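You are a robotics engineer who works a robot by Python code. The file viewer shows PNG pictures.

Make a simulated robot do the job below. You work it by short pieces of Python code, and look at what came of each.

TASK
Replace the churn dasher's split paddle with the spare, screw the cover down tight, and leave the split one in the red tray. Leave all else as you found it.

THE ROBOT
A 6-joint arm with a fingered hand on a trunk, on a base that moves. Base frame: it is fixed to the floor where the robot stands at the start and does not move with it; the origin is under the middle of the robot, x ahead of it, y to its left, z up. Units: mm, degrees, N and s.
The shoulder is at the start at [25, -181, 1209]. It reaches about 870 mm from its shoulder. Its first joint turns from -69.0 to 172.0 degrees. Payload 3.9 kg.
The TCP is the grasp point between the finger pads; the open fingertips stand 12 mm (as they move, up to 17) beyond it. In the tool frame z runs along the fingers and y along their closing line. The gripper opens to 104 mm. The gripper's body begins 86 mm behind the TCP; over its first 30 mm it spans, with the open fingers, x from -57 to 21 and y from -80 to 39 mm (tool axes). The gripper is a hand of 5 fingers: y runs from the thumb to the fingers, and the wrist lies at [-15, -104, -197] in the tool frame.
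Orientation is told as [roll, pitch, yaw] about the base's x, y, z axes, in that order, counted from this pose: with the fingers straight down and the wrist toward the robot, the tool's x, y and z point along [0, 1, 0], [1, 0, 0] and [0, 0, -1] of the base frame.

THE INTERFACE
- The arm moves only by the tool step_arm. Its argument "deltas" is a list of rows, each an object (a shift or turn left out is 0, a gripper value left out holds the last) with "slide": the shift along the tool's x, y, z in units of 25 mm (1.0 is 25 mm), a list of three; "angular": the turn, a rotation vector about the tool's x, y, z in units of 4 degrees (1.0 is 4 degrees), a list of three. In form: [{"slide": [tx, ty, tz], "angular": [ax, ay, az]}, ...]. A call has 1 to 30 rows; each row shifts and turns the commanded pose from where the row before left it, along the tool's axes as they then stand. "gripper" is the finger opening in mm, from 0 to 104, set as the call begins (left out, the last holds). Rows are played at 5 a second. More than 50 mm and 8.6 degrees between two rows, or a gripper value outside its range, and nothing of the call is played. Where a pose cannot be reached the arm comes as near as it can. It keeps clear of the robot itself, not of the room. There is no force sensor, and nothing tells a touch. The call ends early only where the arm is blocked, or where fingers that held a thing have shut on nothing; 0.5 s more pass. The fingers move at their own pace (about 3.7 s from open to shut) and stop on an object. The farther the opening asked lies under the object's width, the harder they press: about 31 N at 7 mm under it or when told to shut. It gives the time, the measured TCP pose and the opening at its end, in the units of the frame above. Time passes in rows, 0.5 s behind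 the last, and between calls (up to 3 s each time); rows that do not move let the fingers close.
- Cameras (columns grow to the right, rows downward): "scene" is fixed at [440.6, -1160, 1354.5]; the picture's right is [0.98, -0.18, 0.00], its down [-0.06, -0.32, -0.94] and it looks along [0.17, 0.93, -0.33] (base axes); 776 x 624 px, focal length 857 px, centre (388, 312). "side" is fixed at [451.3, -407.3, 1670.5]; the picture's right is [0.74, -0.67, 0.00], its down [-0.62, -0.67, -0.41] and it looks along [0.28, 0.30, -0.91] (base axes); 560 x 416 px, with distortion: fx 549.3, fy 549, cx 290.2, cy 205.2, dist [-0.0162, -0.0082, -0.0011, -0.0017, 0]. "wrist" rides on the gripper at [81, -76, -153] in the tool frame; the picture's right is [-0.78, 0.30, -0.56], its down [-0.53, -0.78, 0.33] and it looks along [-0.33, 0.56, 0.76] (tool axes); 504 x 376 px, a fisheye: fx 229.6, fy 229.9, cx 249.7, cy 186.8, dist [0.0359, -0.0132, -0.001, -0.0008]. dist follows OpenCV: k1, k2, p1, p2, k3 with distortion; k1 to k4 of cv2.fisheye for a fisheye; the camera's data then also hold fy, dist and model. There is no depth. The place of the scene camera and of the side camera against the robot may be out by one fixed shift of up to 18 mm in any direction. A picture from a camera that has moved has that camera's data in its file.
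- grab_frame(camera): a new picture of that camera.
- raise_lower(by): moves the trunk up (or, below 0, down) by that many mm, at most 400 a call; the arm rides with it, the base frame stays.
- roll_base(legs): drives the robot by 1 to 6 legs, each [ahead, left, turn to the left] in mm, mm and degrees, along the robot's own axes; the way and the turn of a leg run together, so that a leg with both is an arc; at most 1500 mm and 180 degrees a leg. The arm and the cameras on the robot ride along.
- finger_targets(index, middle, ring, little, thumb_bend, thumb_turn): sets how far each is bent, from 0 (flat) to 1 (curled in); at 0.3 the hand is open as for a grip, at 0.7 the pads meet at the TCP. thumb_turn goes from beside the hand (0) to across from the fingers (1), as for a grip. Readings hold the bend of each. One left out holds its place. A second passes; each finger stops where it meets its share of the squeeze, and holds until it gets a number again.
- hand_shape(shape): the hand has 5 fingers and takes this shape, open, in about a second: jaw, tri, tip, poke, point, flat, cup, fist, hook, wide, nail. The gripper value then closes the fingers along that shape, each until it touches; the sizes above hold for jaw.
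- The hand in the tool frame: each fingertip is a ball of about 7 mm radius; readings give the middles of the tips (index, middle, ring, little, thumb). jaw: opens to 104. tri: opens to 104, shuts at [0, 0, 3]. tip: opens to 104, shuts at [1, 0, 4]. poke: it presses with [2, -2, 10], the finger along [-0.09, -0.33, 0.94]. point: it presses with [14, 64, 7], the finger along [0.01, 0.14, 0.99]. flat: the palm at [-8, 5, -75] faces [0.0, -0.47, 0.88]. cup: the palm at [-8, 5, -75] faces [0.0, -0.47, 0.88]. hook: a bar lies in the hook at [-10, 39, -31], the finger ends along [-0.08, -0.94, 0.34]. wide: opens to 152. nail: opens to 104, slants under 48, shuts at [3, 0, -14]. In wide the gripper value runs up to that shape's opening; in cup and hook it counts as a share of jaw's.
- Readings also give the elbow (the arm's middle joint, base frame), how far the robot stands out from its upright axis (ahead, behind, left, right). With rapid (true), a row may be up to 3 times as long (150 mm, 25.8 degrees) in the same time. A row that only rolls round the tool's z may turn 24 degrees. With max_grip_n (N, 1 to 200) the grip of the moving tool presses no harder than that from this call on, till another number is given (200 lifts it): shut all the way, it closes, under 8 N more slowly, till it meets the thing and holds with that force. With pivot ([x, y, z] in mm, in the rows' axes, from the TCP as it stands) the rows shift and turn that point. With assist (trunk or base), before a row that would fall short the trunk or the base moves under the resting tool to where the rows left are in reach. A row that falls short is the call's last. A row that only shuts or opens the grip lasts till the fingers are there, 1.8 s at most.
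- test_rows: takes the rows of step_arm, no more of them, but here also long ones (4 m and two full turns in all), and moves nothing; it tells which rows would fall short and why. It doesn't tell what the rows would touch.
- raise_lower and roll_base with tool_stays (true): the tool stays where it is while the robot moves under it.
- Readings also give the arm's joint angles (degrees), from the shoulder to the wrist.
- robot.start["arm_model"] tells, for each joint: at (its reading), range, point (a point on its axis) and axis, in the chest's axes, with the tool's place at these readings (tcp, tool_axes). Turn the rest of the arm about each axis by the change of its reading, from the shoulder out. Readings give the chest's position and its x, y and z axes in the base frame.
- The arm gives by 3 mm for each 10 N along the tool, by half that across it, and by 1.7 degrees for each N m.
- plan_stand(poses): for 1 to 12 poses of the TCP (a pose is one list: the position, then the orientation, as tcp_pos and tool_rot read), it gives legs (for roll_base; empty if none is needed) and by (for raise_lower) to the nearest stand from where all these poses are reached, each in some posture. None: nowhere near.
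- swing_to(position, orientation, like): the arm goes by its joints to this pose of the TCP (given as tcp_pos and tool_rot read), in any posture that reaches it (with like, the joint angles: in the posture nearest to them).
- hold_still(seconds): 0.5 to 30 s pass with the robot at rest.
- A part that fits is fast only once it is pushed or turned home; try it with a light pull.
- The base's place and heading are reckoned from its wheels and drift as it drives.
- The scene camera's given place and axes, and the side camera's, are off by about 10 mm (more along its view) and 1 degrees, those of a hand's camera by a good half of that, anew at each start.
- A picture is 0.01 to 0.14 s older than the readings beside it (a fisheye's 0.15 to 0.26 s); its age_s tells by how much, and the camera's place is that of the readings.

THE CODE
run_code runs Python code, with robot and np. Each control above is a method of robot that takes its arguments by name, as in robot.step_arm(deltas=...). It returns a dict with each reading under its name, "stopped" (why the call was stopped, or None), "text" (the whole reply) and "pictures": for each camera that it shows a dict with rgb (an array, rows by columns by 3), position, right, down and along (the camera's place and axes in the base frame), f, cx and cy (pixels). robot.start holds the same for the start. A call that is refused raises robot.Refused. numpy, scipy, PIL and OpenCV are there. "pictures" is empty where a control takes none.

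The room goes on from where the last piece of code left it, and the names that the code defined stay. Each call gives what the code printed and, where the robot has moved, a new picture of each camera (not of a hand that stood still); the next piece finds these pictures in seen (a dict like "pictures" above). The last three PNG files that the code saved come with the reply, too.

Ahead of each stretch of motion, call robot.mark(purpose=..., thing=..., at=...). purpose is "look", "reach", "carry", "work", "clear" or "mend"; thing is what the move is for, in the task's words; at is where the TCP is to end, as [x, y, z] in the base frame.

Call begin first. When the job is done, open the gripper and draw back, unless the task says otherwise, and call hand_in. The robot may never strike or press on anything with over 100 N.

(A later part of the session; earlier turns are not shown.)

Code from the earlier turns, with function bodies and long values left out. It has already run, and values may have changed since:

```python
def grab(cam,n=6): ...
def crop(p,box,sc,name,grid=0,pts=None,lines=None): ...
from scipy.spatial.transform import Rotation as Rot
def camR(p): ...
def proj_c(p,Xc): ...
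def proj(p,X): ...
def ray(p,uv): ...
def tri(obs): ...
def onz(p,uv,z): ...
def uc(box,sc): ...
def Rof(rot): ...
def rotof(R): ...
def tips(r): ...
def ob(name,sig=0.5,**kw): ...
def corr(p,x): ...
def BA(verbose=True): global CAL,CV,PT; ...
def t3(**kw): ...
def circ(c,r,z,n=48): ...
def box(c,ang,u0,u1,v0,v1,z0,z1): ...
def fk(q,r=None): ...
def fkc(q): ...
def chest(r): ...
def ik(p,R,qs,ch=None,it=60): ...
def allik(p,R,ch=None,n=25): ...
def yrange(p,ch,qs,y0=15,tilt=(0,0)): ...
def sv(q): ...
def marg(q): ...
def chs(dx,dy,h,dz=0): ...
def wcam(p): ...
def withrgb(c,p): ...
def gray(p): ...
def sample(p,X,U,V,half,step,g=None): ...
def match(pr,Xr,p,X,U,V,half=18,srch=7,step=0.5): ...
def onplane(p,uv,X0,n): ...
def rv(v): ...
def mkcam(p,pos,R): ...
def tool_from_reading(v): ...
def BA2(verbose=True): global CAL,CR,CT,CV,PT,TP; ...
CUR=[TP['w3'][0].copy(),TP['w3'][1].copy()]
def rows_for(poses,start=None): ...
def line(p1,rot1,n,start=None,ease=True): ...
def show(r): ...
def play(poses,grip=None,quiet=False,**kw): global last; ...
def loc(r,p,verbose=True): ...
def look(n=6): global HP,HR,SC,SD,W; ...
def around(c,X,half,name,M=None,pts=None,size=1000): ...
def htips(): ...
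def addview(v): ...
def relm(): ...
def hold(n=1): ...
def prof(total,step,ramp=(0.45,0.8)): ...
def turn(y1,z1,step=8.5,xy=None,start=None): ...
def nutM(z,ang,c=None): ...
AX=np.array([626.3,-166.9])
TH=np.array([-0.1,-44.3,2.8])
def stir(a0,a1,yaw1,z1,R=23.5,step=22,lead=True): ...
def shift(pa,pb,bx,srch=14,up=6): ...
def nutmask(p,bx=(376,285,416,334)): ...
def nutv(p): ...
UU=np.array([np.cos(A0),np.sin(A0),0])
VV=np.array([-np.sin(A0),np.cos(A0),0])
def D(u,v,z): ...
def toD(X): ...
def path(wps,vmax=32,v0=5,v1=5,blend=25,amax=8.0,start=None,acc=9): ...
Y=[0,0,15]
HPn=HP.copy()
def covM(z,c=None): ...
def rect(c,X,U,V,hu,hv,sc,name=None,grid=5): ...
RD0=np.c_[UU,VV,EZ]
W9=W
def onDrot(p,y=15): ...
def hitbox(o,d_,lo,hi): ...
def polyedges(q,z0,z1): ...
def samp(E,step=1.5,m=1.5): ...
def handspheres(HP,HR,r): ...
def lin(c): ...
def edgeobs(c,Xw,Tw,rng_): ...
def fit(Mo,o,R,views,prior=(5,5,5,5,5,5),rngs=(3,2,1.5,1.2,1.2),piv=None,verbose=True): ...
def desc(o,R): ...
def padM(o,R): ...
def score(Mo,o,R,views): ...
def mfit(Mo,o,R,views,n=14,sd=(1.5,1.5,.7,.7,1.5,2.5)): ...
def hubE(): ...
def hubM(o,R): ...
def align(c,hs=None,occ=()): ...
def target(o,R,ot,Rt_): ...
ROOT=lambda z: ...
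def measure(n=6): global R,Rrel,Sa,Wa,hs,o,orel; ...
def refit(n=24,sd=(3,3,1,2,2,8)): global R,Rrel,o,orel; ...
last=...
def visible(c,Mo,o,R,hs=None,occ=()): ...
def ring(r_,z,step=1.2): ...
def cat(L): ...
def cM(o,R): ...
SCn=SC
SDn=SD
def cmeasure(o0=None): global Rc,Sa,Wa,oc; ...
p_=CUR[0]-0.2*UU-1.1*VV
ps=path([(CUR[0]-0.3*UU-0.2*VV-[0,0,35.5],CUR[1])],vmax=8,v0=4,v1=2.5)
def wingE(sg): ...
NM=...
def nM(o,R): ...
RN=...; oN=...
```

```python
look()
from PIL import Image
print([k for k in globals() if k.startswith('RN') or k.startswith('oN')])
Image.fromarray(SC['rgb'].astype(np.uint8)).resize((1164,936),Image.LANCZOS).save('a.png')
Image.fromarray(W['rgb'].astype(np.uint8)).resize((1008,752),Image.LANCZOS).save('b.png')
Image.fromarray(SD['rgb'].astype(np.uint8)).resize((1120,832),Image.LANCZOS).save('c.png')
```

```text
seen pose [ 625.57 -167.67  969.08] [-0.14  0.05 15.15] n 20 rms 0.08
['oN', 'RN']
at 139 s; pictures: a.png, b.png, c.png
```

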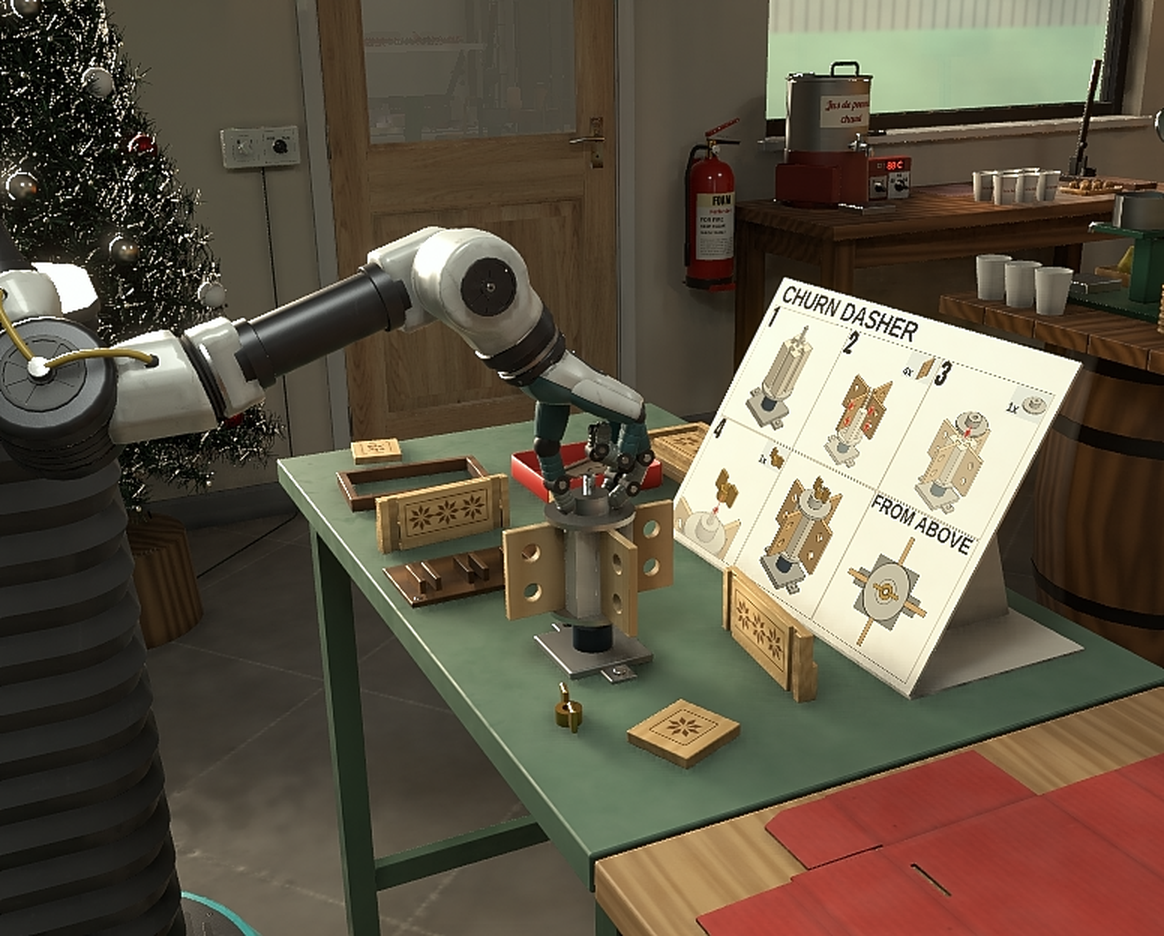

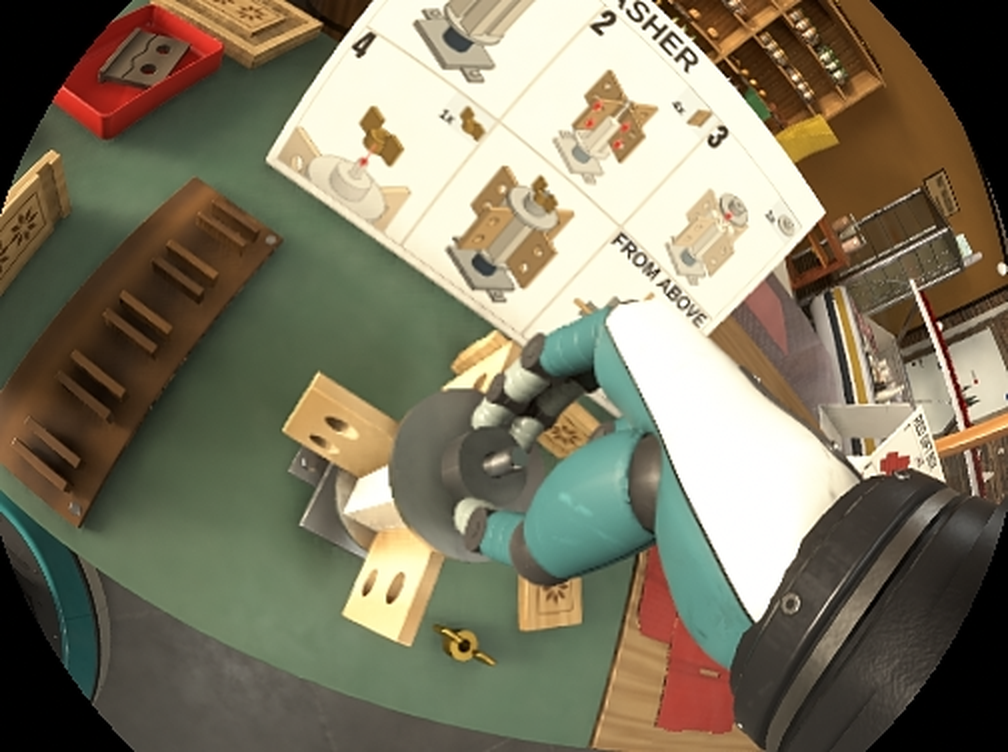

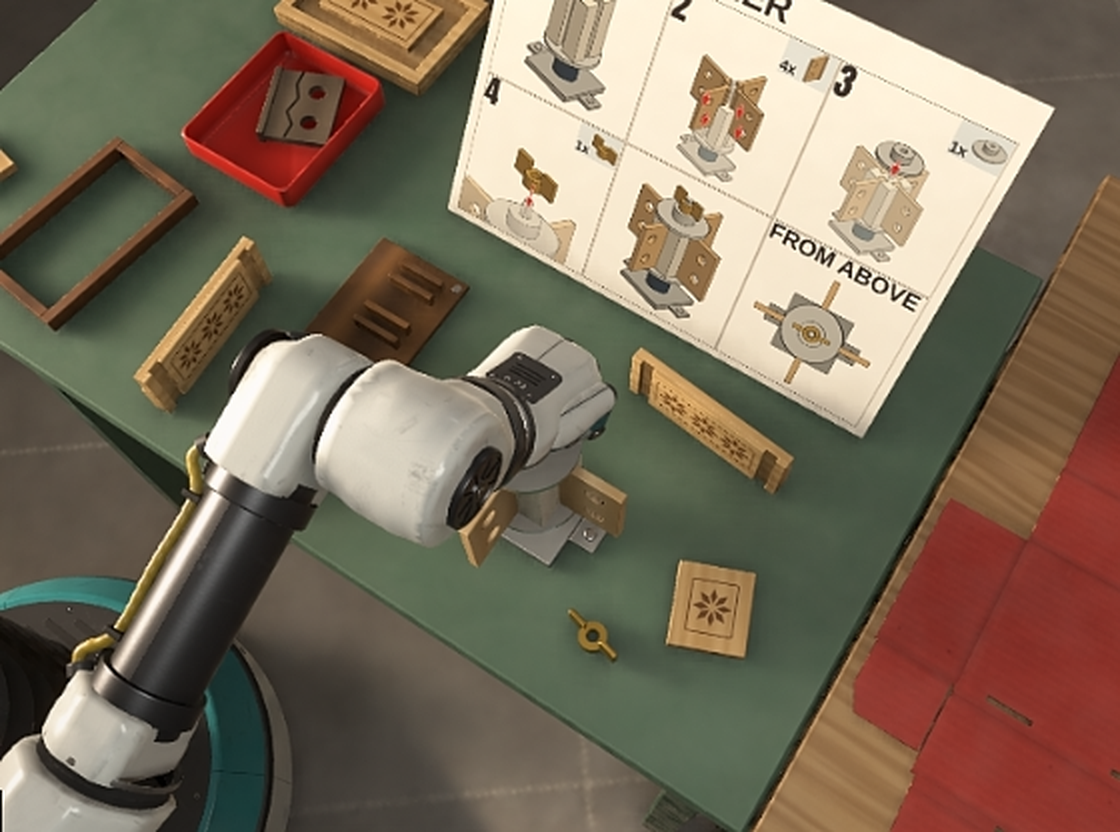

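```python
hs=handspheres(HP,HR,last)
o_,R_=mfit(NM,oN,RN,[(W,hs,[]),(SC,hs,[]),(SD,hs,[])],n=8)
print(o_,toD(o_),np.degrees(Rot.from_matrix(RD0.T@R_).as_rotvec()))
YN=[0,0,1.5]
tgt=np.r_[oN[:2]+[-0.7,1.5],856]
robot.mark(purpose='clear',thing='cover',at=[626.2,-168.3,1005])
P=path([([626.15,-168.29,1022],Y),(np.r_[tgt[:2],1000],YN),(tgt,YN)],vmax=32,blend=[18,40])
k=next(i for i,p in enumerate(P) if p[0][2]>1003)
print(len(P),k,[toD(p[0]).round(0) for p in P])
print(robot.test_rows(deltas=rows_for(P))['text'])
```

```text
scores [432, 432, 429, 428, 428, 426, 424, 423]
[ 584.95 -278.27  819.88] [-68.77 -96.87 819.88] [  0.36  -1.34 -14.85]
12 2 [array([ -1.,  -1., 976.]), array([ -1.,  -1., 994.]), array([  -5.,   -7., 1018.]), array([ -23.,  -32., 1015.]), array([ -41.,  -57., 1009.]), array([-59., -81., 999.]), array([-68., -94., 973.]), array([-69., -95., 942.]), array([-69., -95., 910.]), array([-69., -95., 883.]), array([-69., -95., 865.]), array([-69., -95., 856.])]
every row is in reach
fingertips at the last pose, as now bent (base frame): [[604.0, -268.0, 851.0], [602.0, -286.0, 851.0], [580.0, -303.0, 920.0], [580.0, -315.0, 926.0], [562.0, -278.0, 852.0]]
at 139 s; pictures: scene, wrist, side
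```

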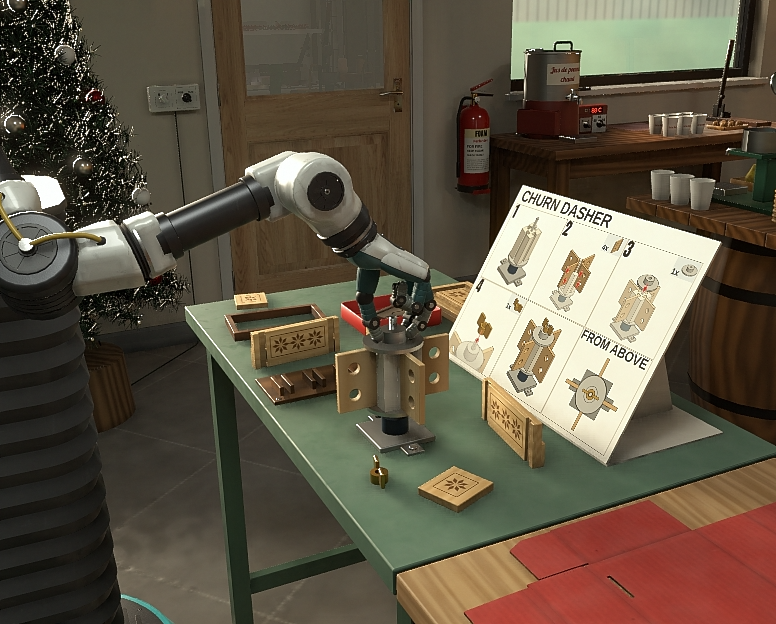

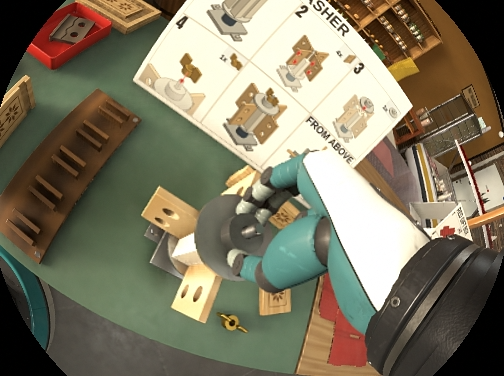

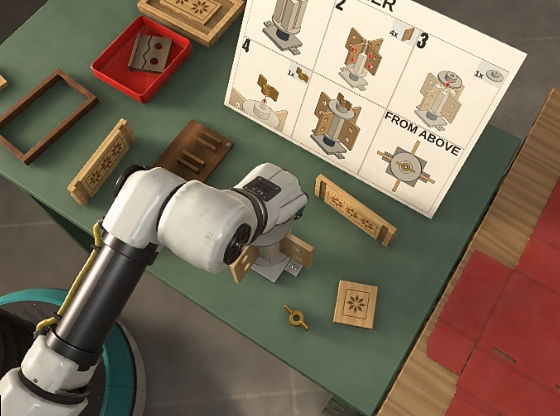

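```python
robot.mark(purpose='clear',thing='cover',at=CUR[0].round(1).tolist())
play(hold(),grip=38,quiet=True)
robot.mark(purpose='reach',thing='wing nut of the cover',at=[float(tgt[0]),float(tgt[1]),832.0])
play(P+[P[-1]])
look()
hs=handspheres(HP,HR,last)
o_,R_=mfit(NM,oN,RN,[(W,hs,[]),(SC,hs,[])],n=8)
print(o_,toD(o_),np.degrees(Rot.from_matrix(RD0.T@R_).as_rotvec()));print('nut in tool',HR.T@(o_-HP),last['fingertips'])
around(W,o_+[0,0,15],60,'a.png',M=nM(o_,R_),pts=htips());around(SC,D(0,0,930),80,'b.png')
```

```text
{'stopped': None, 't': 142.9, 'tcp_pos': [583.2, -277.9, 854.6], 'tool_rot': [-0.1, 0.2, 1.6], 'finger_gap': 38.2, 'joint angles': [-0.1, 46.1, 0.0, 81.6, 41.7, -47.3, 7.2]} 
 tips [[9.0, 26.3, 4.1], [-8.9, 25.8, 4.3], [0.1, -27.3, 3.4]] 
 cmd [ 584.26 -276.89  856.  ] [0.  0.  1.5]
 seen pose [ 583.67 -276.63  856.11] [-0.12  0.07  1.68] n 2 rms 0.13
 scores [297, 296, 295, 295, 292, 292, 291, 291]
[ 584.14 -279.28  820.47] [-69.81 -97.64 820.47] [  0.31   0.07 -14.14]
nut in tool [-2.59  0.44 35.65] [[9.0, 26.3, 4.1], [-8.9, 25.8, 4.3], [-24.4, -8.0, -56.1], [-37.2, -7.6, -62.1], [0.1, -27.3, 3.4]]
at 143 s; pictures: scene, wrist, side, a.png, b.png
```

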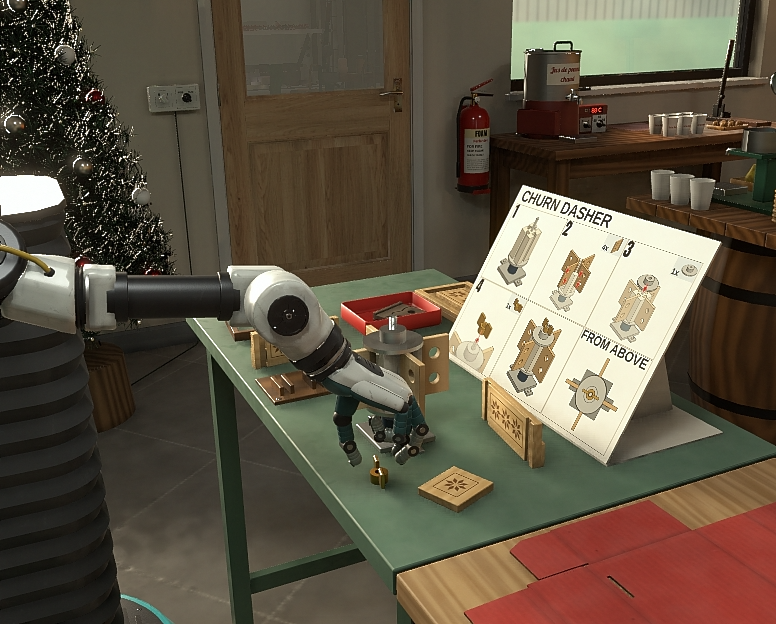

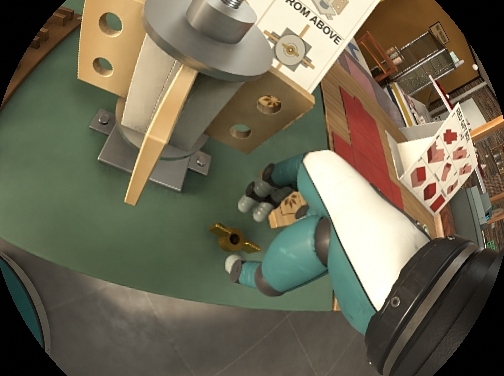

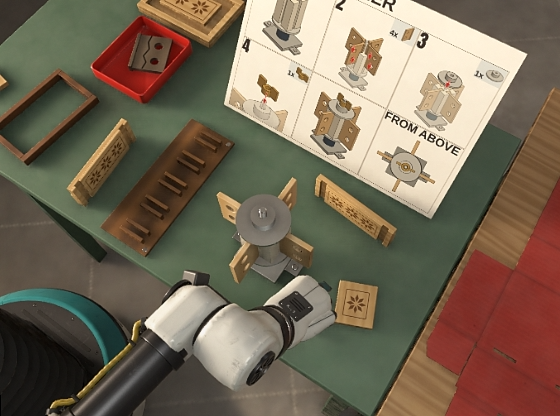

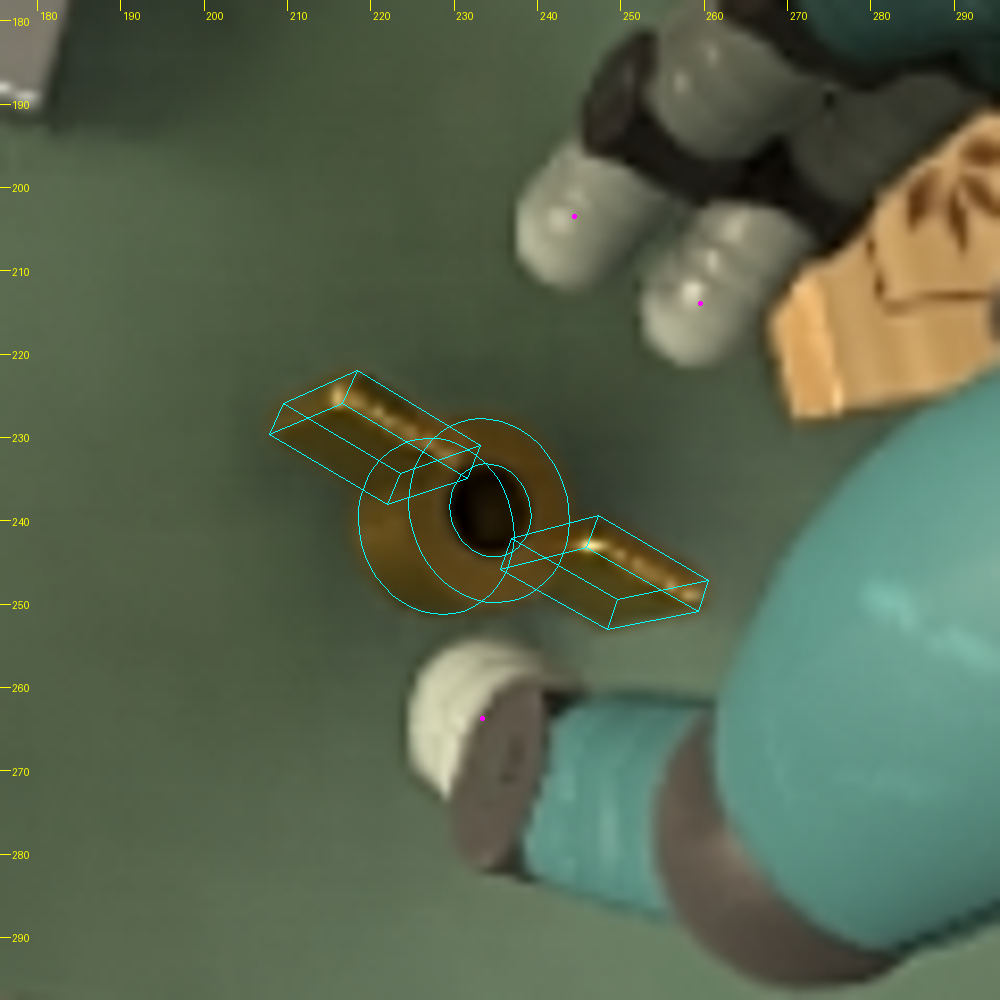

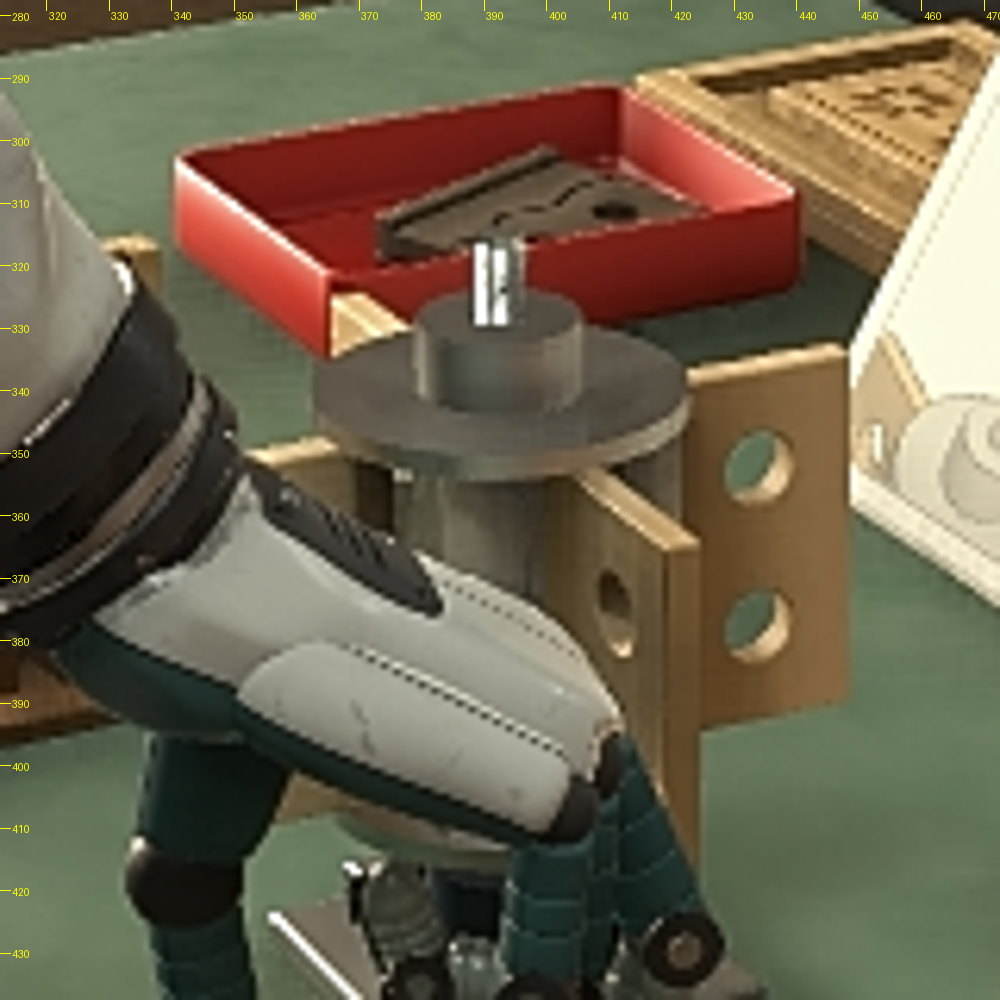

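```python
t2=np.array([584.7,-279.0,832.6])
robot.mark(purpose='reach',thing='wing nut of the cover',at=t2.tolist())
P=line(t2,[0,0,1.0],4);play(P+[P[-1]])
look()
hs=handspheres(HP,HR,last)
o_,R_=mfit(NM,o_,RN,[(W,hs,[]),(SC,hs,[])],n=8)
print(o_,toD(o_),np.degrees(Rot.from_matrix(RD0.T@R_).as_rotvec()));print('nut in tool',HR.T@(o_-HP),last['fingertips'])
around(W,o_+[0,0,15],50,'a.png',M=nM(o_,R_),pts=htips());around(SC,o_+[0,0,15],45,'b.png',pts=htips())
```

```text
{'stopped': None, 't': 144.1, 'tcp_pos': [584.6, -280.9, 832.3], 'tool_rot': [0.0, 0.1, 1.1], 'finger_gap': 38.2, 'joint angles': [1.9, 43.2, 0.0, 76.8, 41.0, -45.4, 3.9]} 
 tips [[9.0, 26.3, 4.1], [-8.9, 25.8, 4.3], [0.1, -27.3, 3.4]] 
 cmd [ 584.7 -279.   832.6] [0. 0. 1.]
 seen pose [ 583.74 -280.76  832.65] [0.04 0.15 1.04] n 0 rms 0.00
 scores [168, 167, 167, 163, 149, 134, 93, 91]
[ 581.96 -279.97  822.58] [-72.09 -97.74 822.58] [  1.34  -0.97 -13.79]
nut in tool [ 0.82 -1.73 10.08] [[9.0, 26.3, 4.1], [-8.9, 25.8, 4.3], [-24.4, -8.0, -56.1], [-37.2, -7.6, -62.1], [0.1, -27.3, 3.4]]
at 144 s; pictures: scene, wrist, side, a.png, b.png
```

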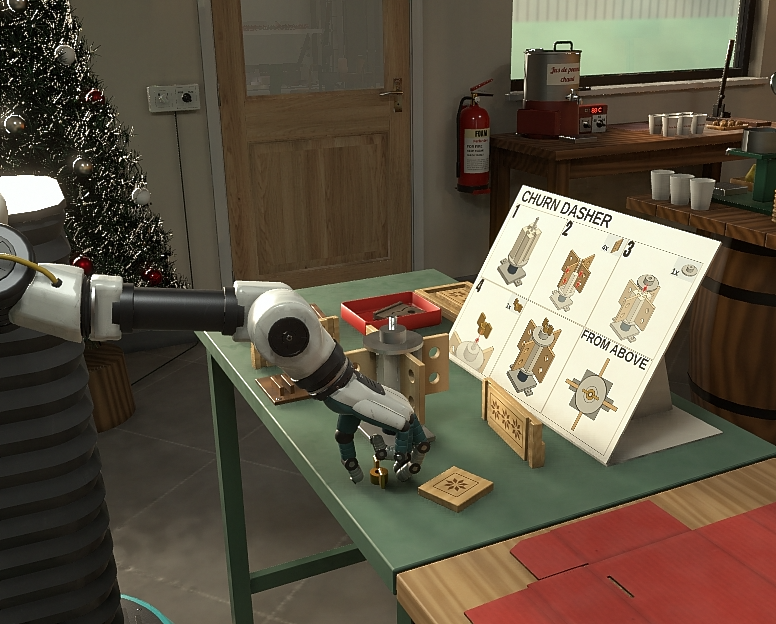

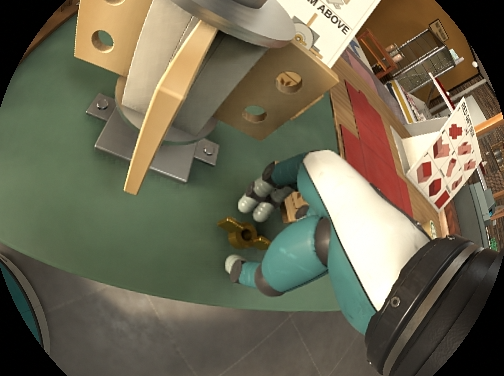

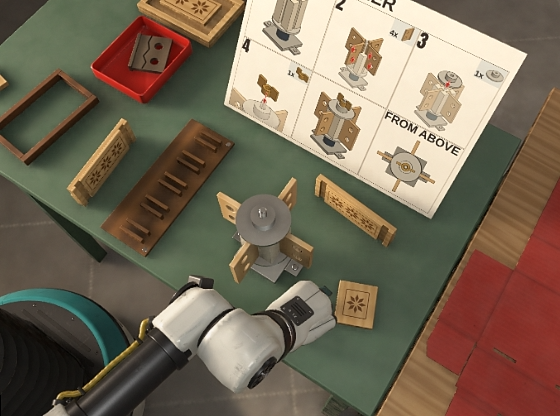

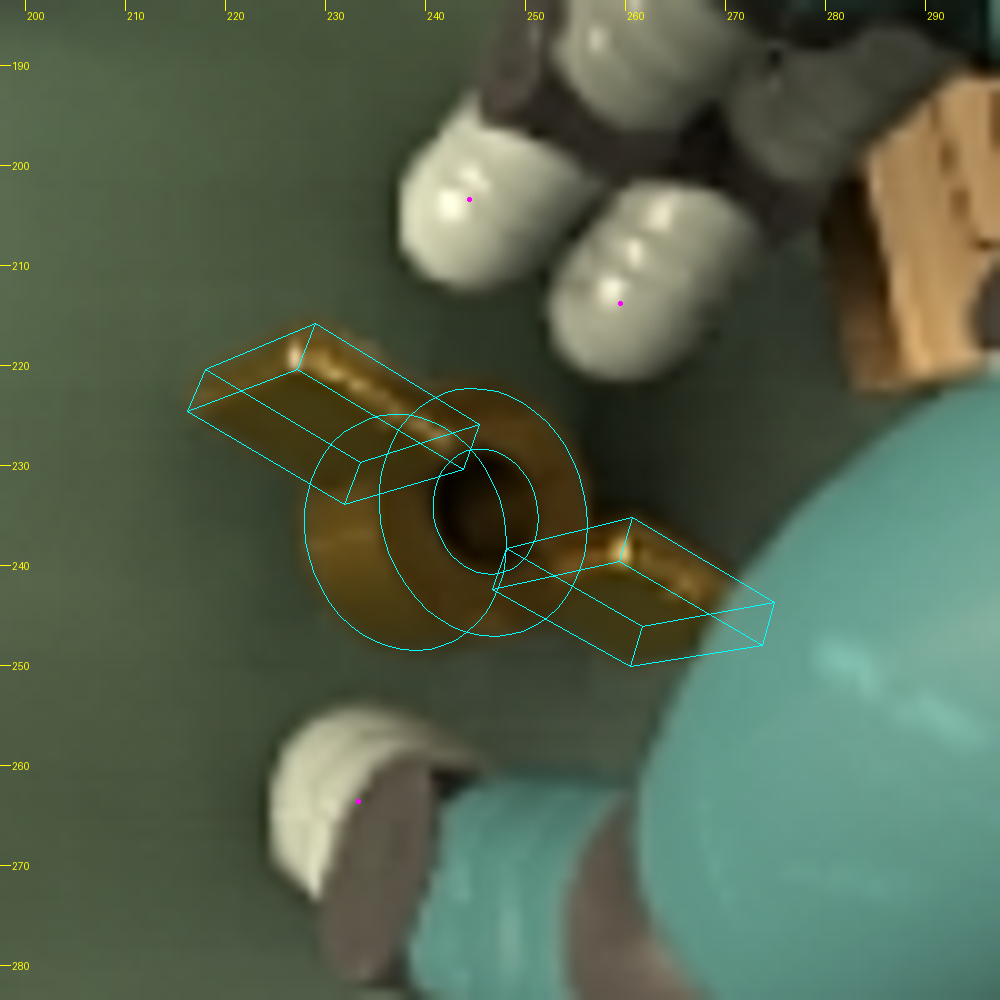

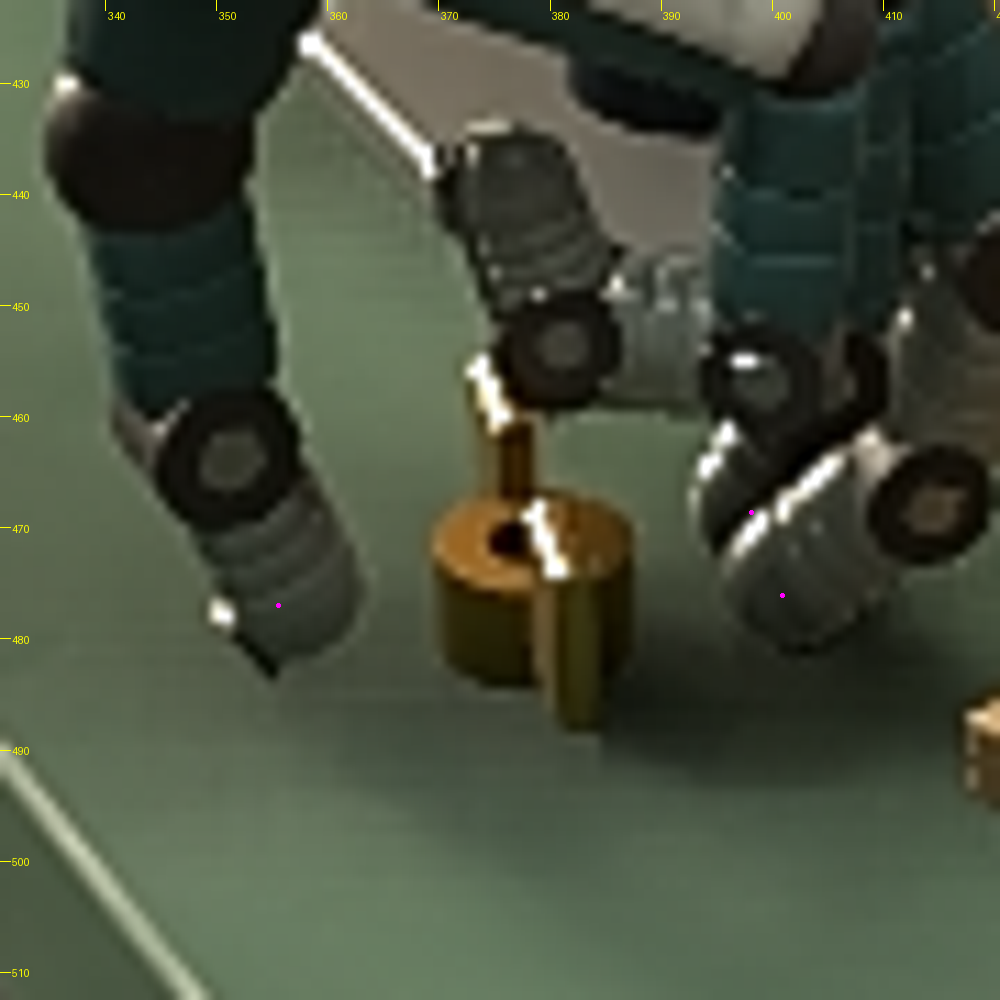

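```python
play(hold()+hold(),grip=0,max_grip_n=9)
look()
hs=handspheres(HP,HR,last)
o_,R_=mfit(NM,HP+HR@np.array([0,0,12.]),RN,[(W,hs,[]),(SC,hs,[])],n=8)
print(o_,toD(o_),np.degrees(Rot.from_matrix(RD0.T@R_).as_rotvec()));print('nut in tool',HR.T@(o_-HP),last['fingertips'])
around(W,o_+[0,0,15],50,'a.png',M=nM(o_,R_),pts=htips());around(SC,o_+[0,0,15],45,'b.png',pts=htips())
```

```text
{'stopped': None, 't': 146.3, 'tcp_pos': [584.5, -280.8, 832.3], 'tool_rot': [0.0, 0.1, 1.1], 'finger_gap': 13.4, 'joint angles': [1.9, 43.2, 0.0, 76.8, 41.0, -45.4, 4.0]} 
 tips [[9.2, 9.8, 4.5], [-9.6, 12.0, 3.8], [-1.6, -17.6, 2.6]] 
 cmd [ 584.7 -279.   832.6] [0. 0. 1.]
 seen pose [ 583.65 -280.67  832.66] [0.04 0.14 1.04] n 0 rms 0.00
 scores [155, 154, 154, 154, 146, 127, 124, 113]
[ 580.84 -280.91  821.62] [-73.41 -98.36 821.62] [ 1.21  1.27 -8.3 ]
nut in tool [-0.2  -2.79 11.06] [[9.2, 9.8, 4.5], [-9.6, 12.0, 3.8], [-25.0, -6.8, -63.5], [-35.8, -8.4, -67.8], [-1.6, -17.6, 2.6]]
at 146 s; pictures: scene, wrist, side, a.png, b.png
```

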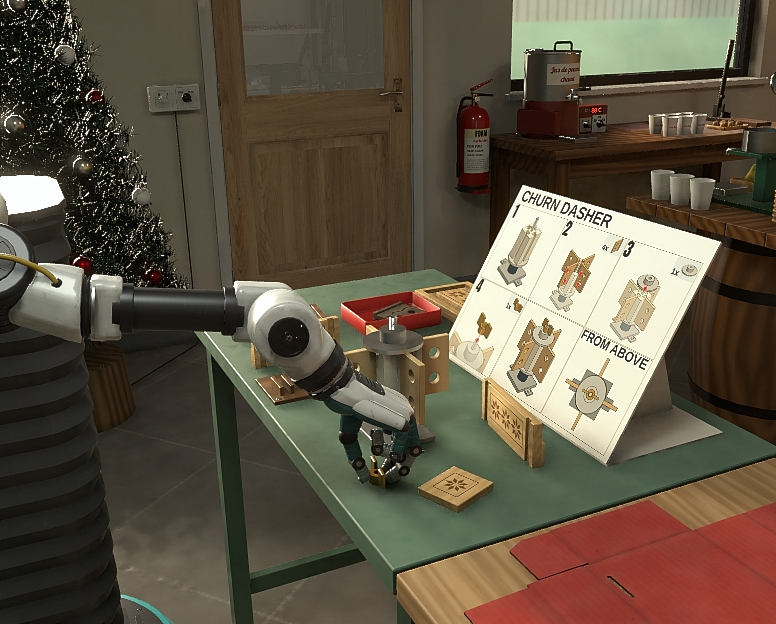

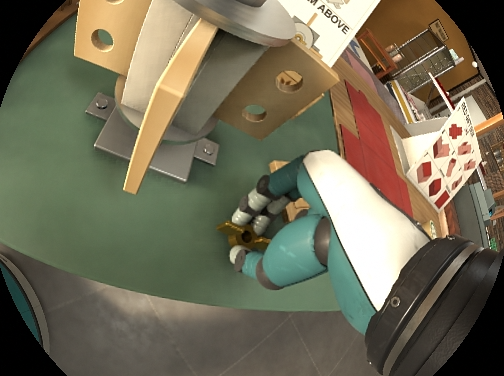

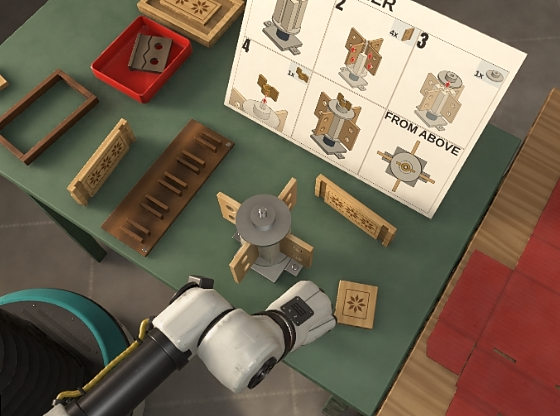

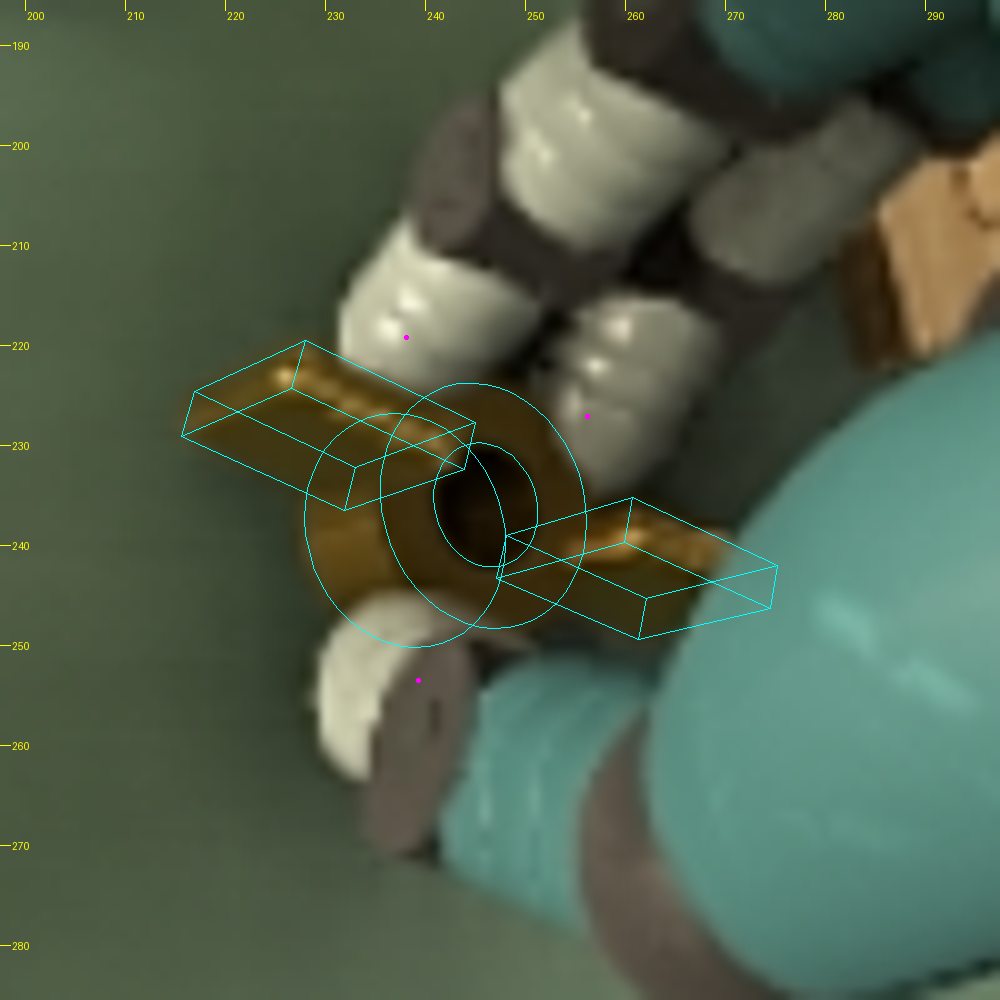

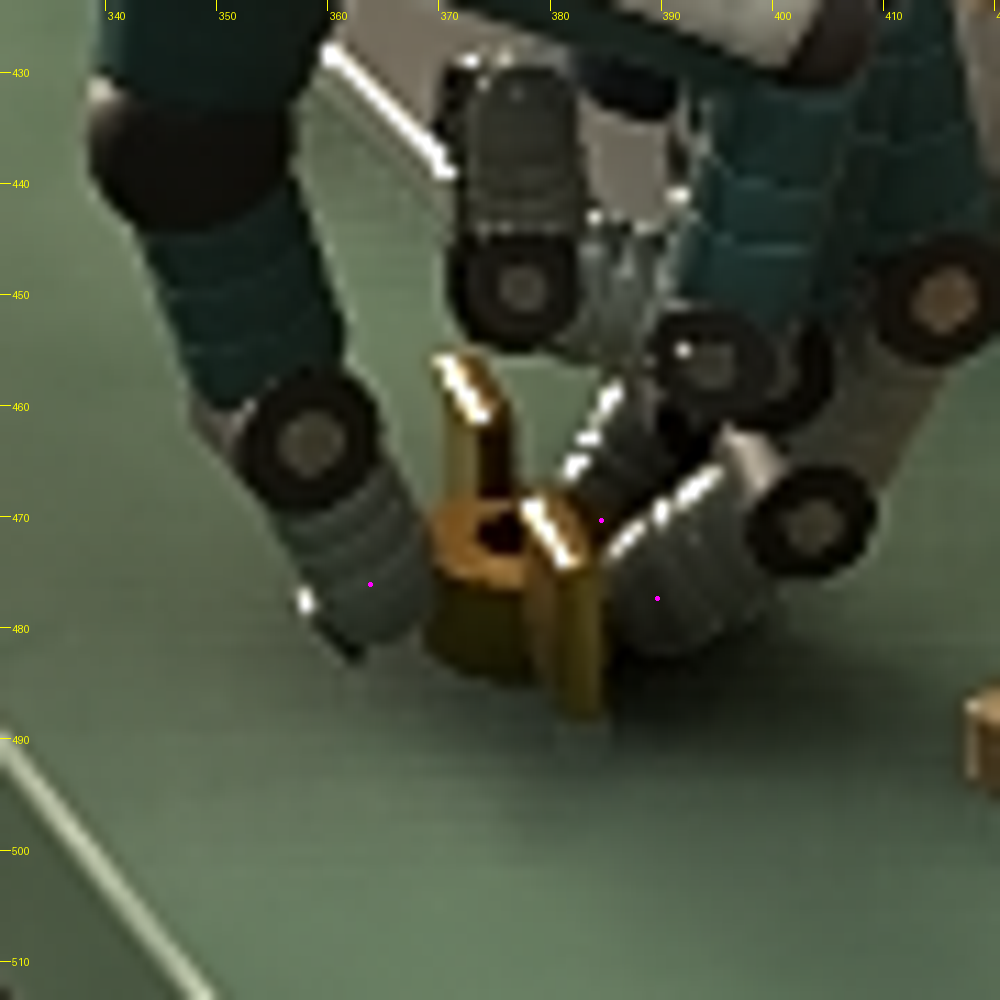

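```python
t3=D(2.3,0.4,1004)+[0.4,-0.4,0]
robot.mark(purpose='carry',thing='wing nut of the cover',at=[float(t3[0]),float(t3[1]),988.0])
P=path([(np.r_[CUR[0][:2],1012],[0,0,3]),(np.r_[t3[:2],1026],Y),(t3,Y)],vmax=28,v0=4,v1=3,blend=[40,14],acc=7)
print([toD(p[0]).round(0) for p in P])
play(P+[P[-1]]*2)
def nmeasure(g=(-.4,-2.4,12.),dyaw=5.5,n=12):
    global o_,R_,hs
    look();hs=handspheres(HP,HR,last)
    R0=rv([0,0,rotof(HR)[2]-15+dyaw])@RD0
    o_,R_=mfit(NM,HP+HR@np.array(g),R0,[(W,hs,[]),(SC,hs,[])],n=n)
    print('nut D',toD(o_),'axis',RD0.T@R_[:,2]*57.3,'yaw',np.degrees(np.arctan2(*(R_@RD0.T@UU)[[1,0]])));print('nut in tool',HR.T@(o_-HP))
    around(W,o_+[0,0,8],45,'a.png',M=nM(o_,R_)+[circ(AX,5,987.7),circ(AX,17,969.3)],pts=htips());around(SC,o_+[0,0,5],40,'b.png',pts=htips(),M=nM(o_,R_)+[circ(AX,5,987.7)]);around(SC,o_+[0,0,5],40,'c.png')
nmeasure()
```

```text
[array([-69., -98., 840.]), array([-69., -98., 855.]), array([-69., -98., 876.]), array([-69., -98., 903.]), array([-69., -98., 931.]), array([-69., -98., 959.]), array([-68., -96., 987.]), array([ -59.,  -84., 1009.]), array([ -43.,  -63., 1017.]), array([ -27.,  -40., 1020.]), array([ -11.,  -19., 1023.]), array([   1.,   -3., 1023.]), array([   3.,   -0., 1010.]), array([   3.,   -0., 1004.])]
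{'stopped': None, 't': 149.7, 'tcp_pos': [629.3, -167.2, 1002.2], 'tool_rot': [-0.2, 0.0, 15.1], 'finger_gap': 12.0, 'joint angles': [15.5, 43.6, 0.0, 98.2, 42.8, -74.4, 3.7]} 
 tips [[9.2, 9.8, 4.5], [-9.1, 11.1, 3.5], [0.0, -18.6, 2.8]] 
 cmd [ 628.82 -166.32 1004.  ] [ 0.  0. 15.]
 seen pose [ 629.36 -166.65 1002.28] [ 0.01  0.16 15.04] n 23 rms 0.10
 scores [190, 189, 189, 189, 187, 187, 186, 186, 183, 179, 164, 136]
nut D [  1.09  -1.89 988.92] axis [-0.53 -0.23 57.3 ] yaw 23.45600072815497
nut in tool [-1.35 -1.89 13.37]
at 150 s; pictures: scene, wrist, side, a.png, b.png, c.png
```

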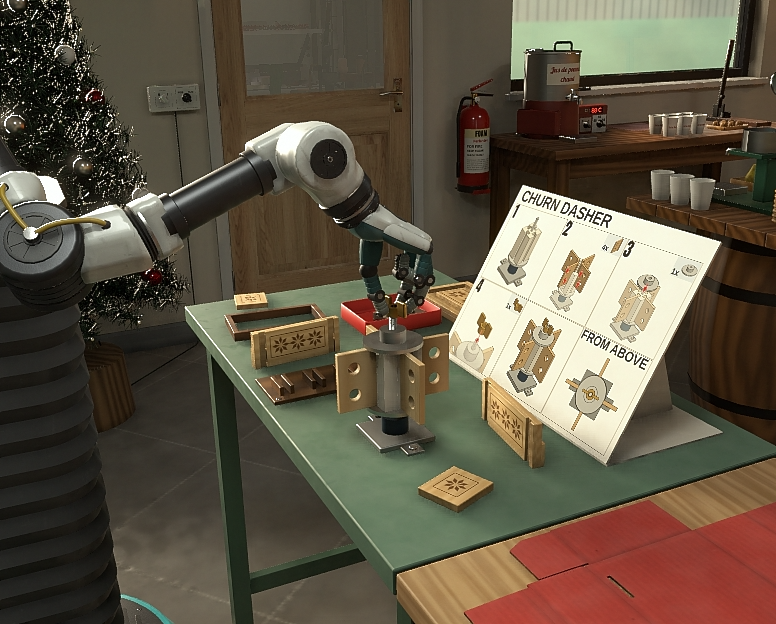

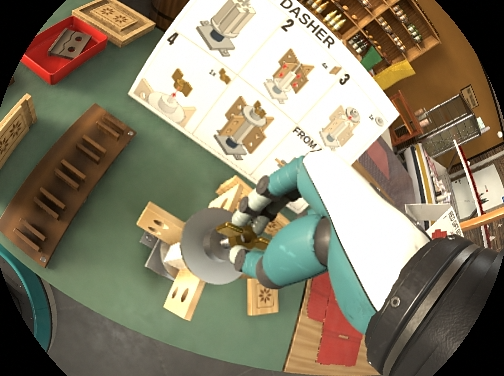

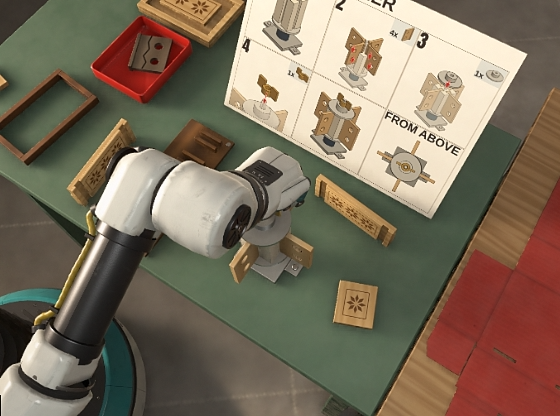

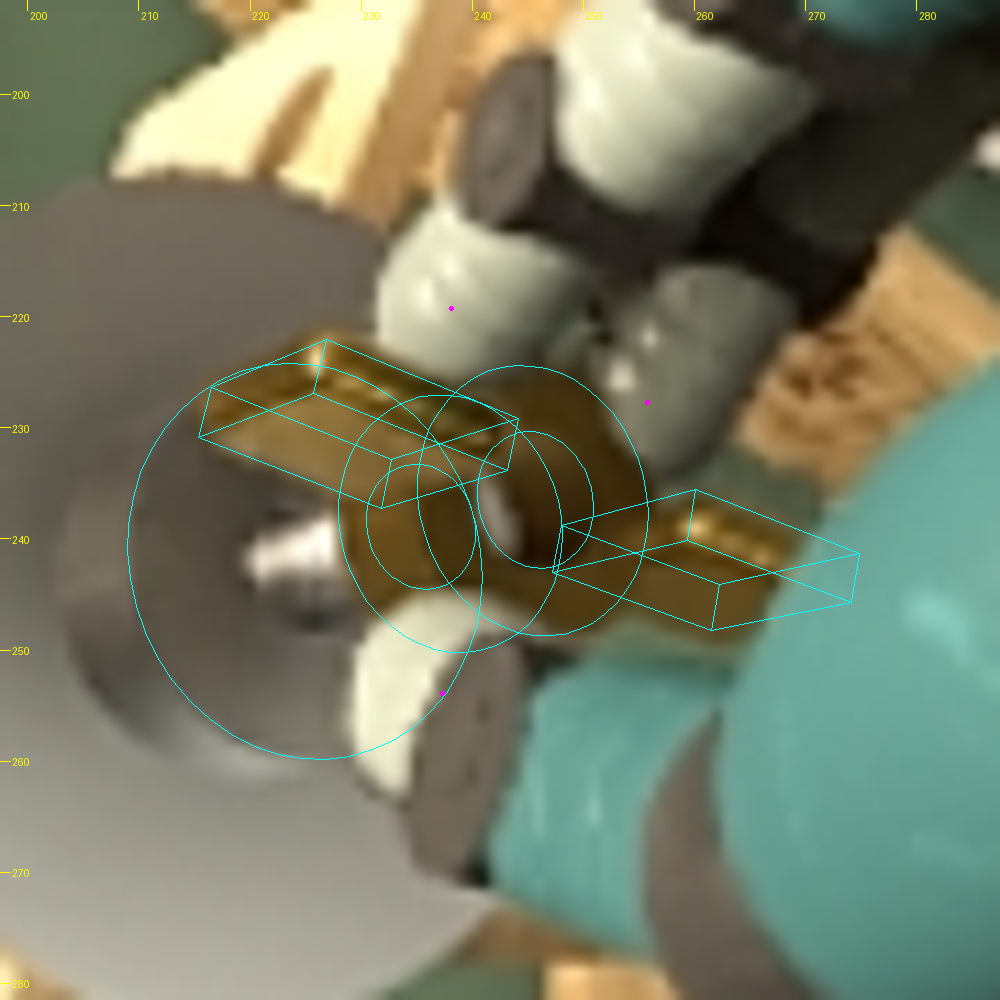

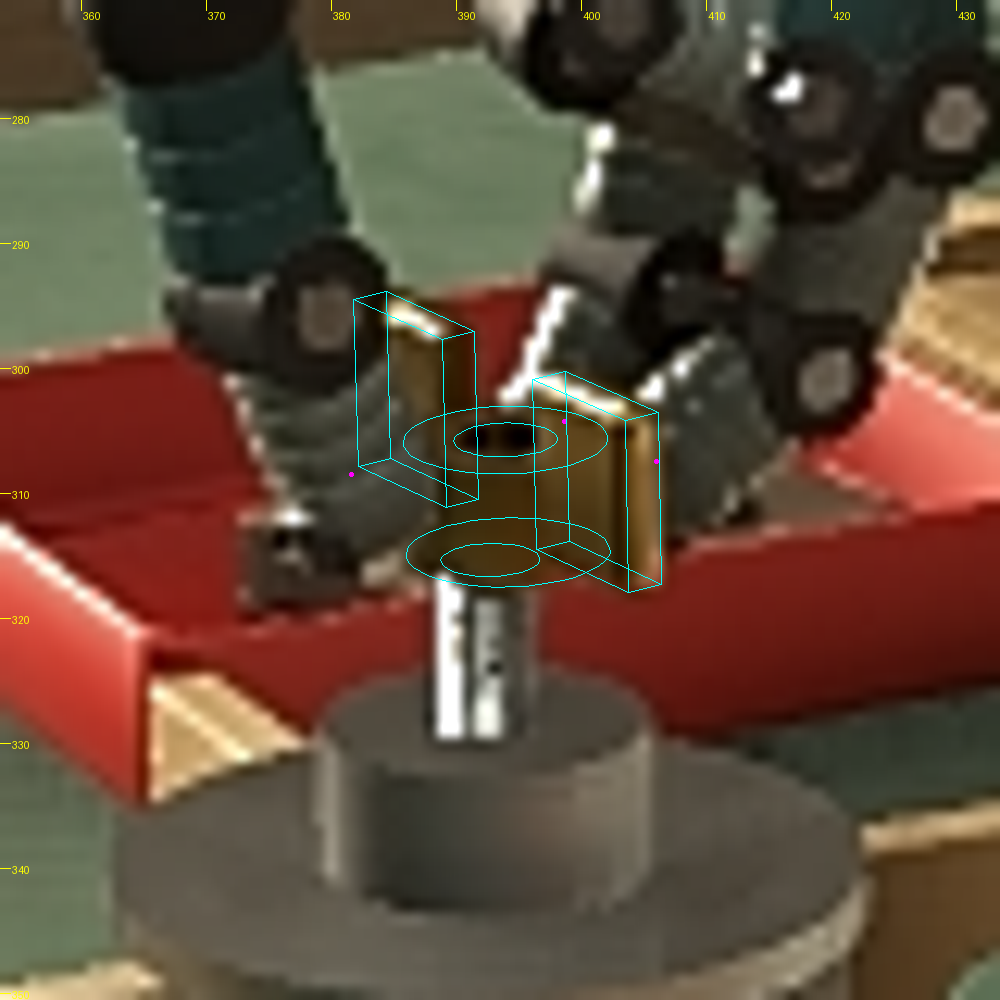

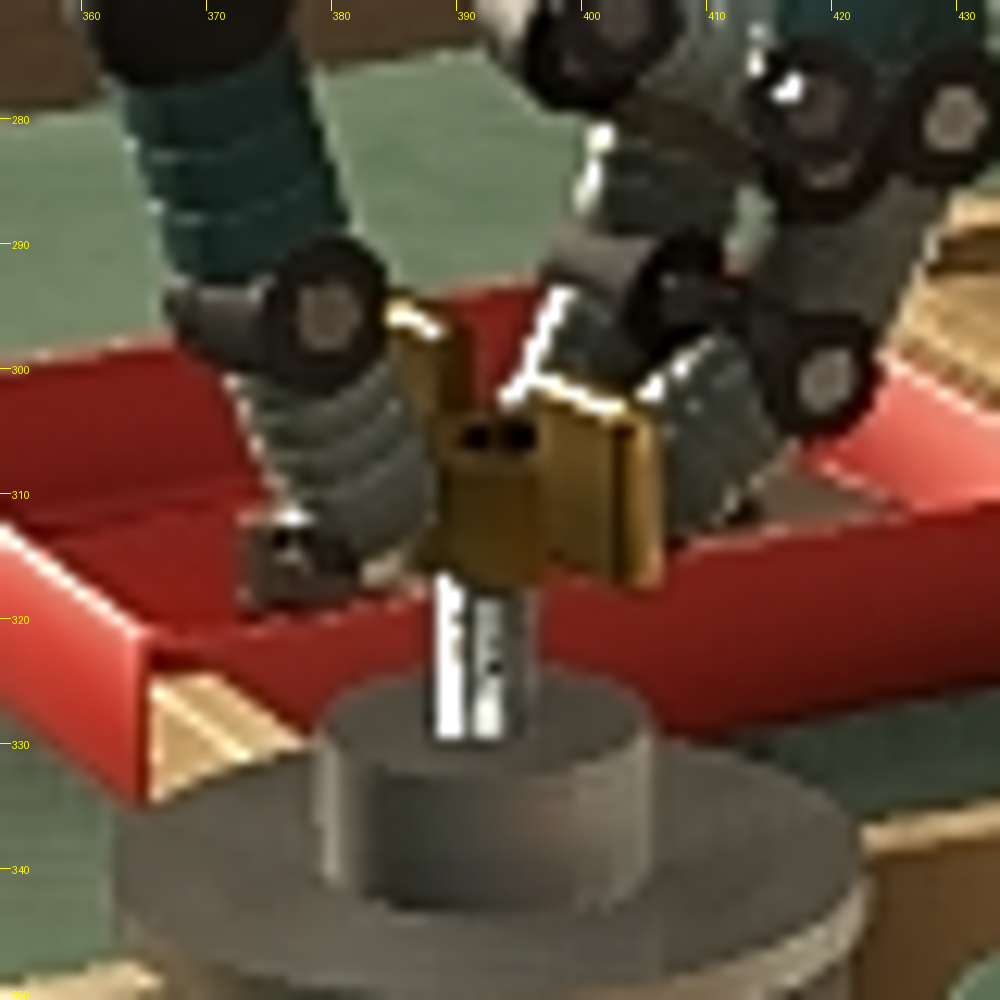

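```python
t4=CUR[0]-1.1*UU+1.7*VV
P=line(t4,Y,1);play(P+[P[-1]]);nmeasure(g=(-1.2,-2.1,13.1),dyaw=8.3)
```

```text
{'stopped': None, 't': 150.4, 'tcp_pos': [629.2, -166.0, 1001.6], 'tool_rot': [-0.2, 0.0, 15.1], 'finger_gap': 12.0, 'joint angles': [15.0, 43.7, 0.0, 98.8, 42.7, -74.3, 4.2]} 
 tips [[9.2, 9.8, 4.5], [-9.1, 11.1, 3.5], [0.0, -18.6, 2.8]] 
 cmd [ 627.32 -164.96 1004.  ] [ 0.  0. 15.]
 seen pose [ 627.78 -165.18 1002.29] [-0.    0.06 15.04] n 23 rms 0.08
 scores [186, 186, 186, 186, 185, 184, 184, 184, 183, 181, 162, 134]
nut D [ -0.37   0.17 989.13] axis [ 0.19 -0.79 57.29] yaw 22.88085198060243
nut in tool [-1.11 -2.24 13.16]
at 150 s; pictures: scene, wrist, side, a.png, b.png, c.png
```

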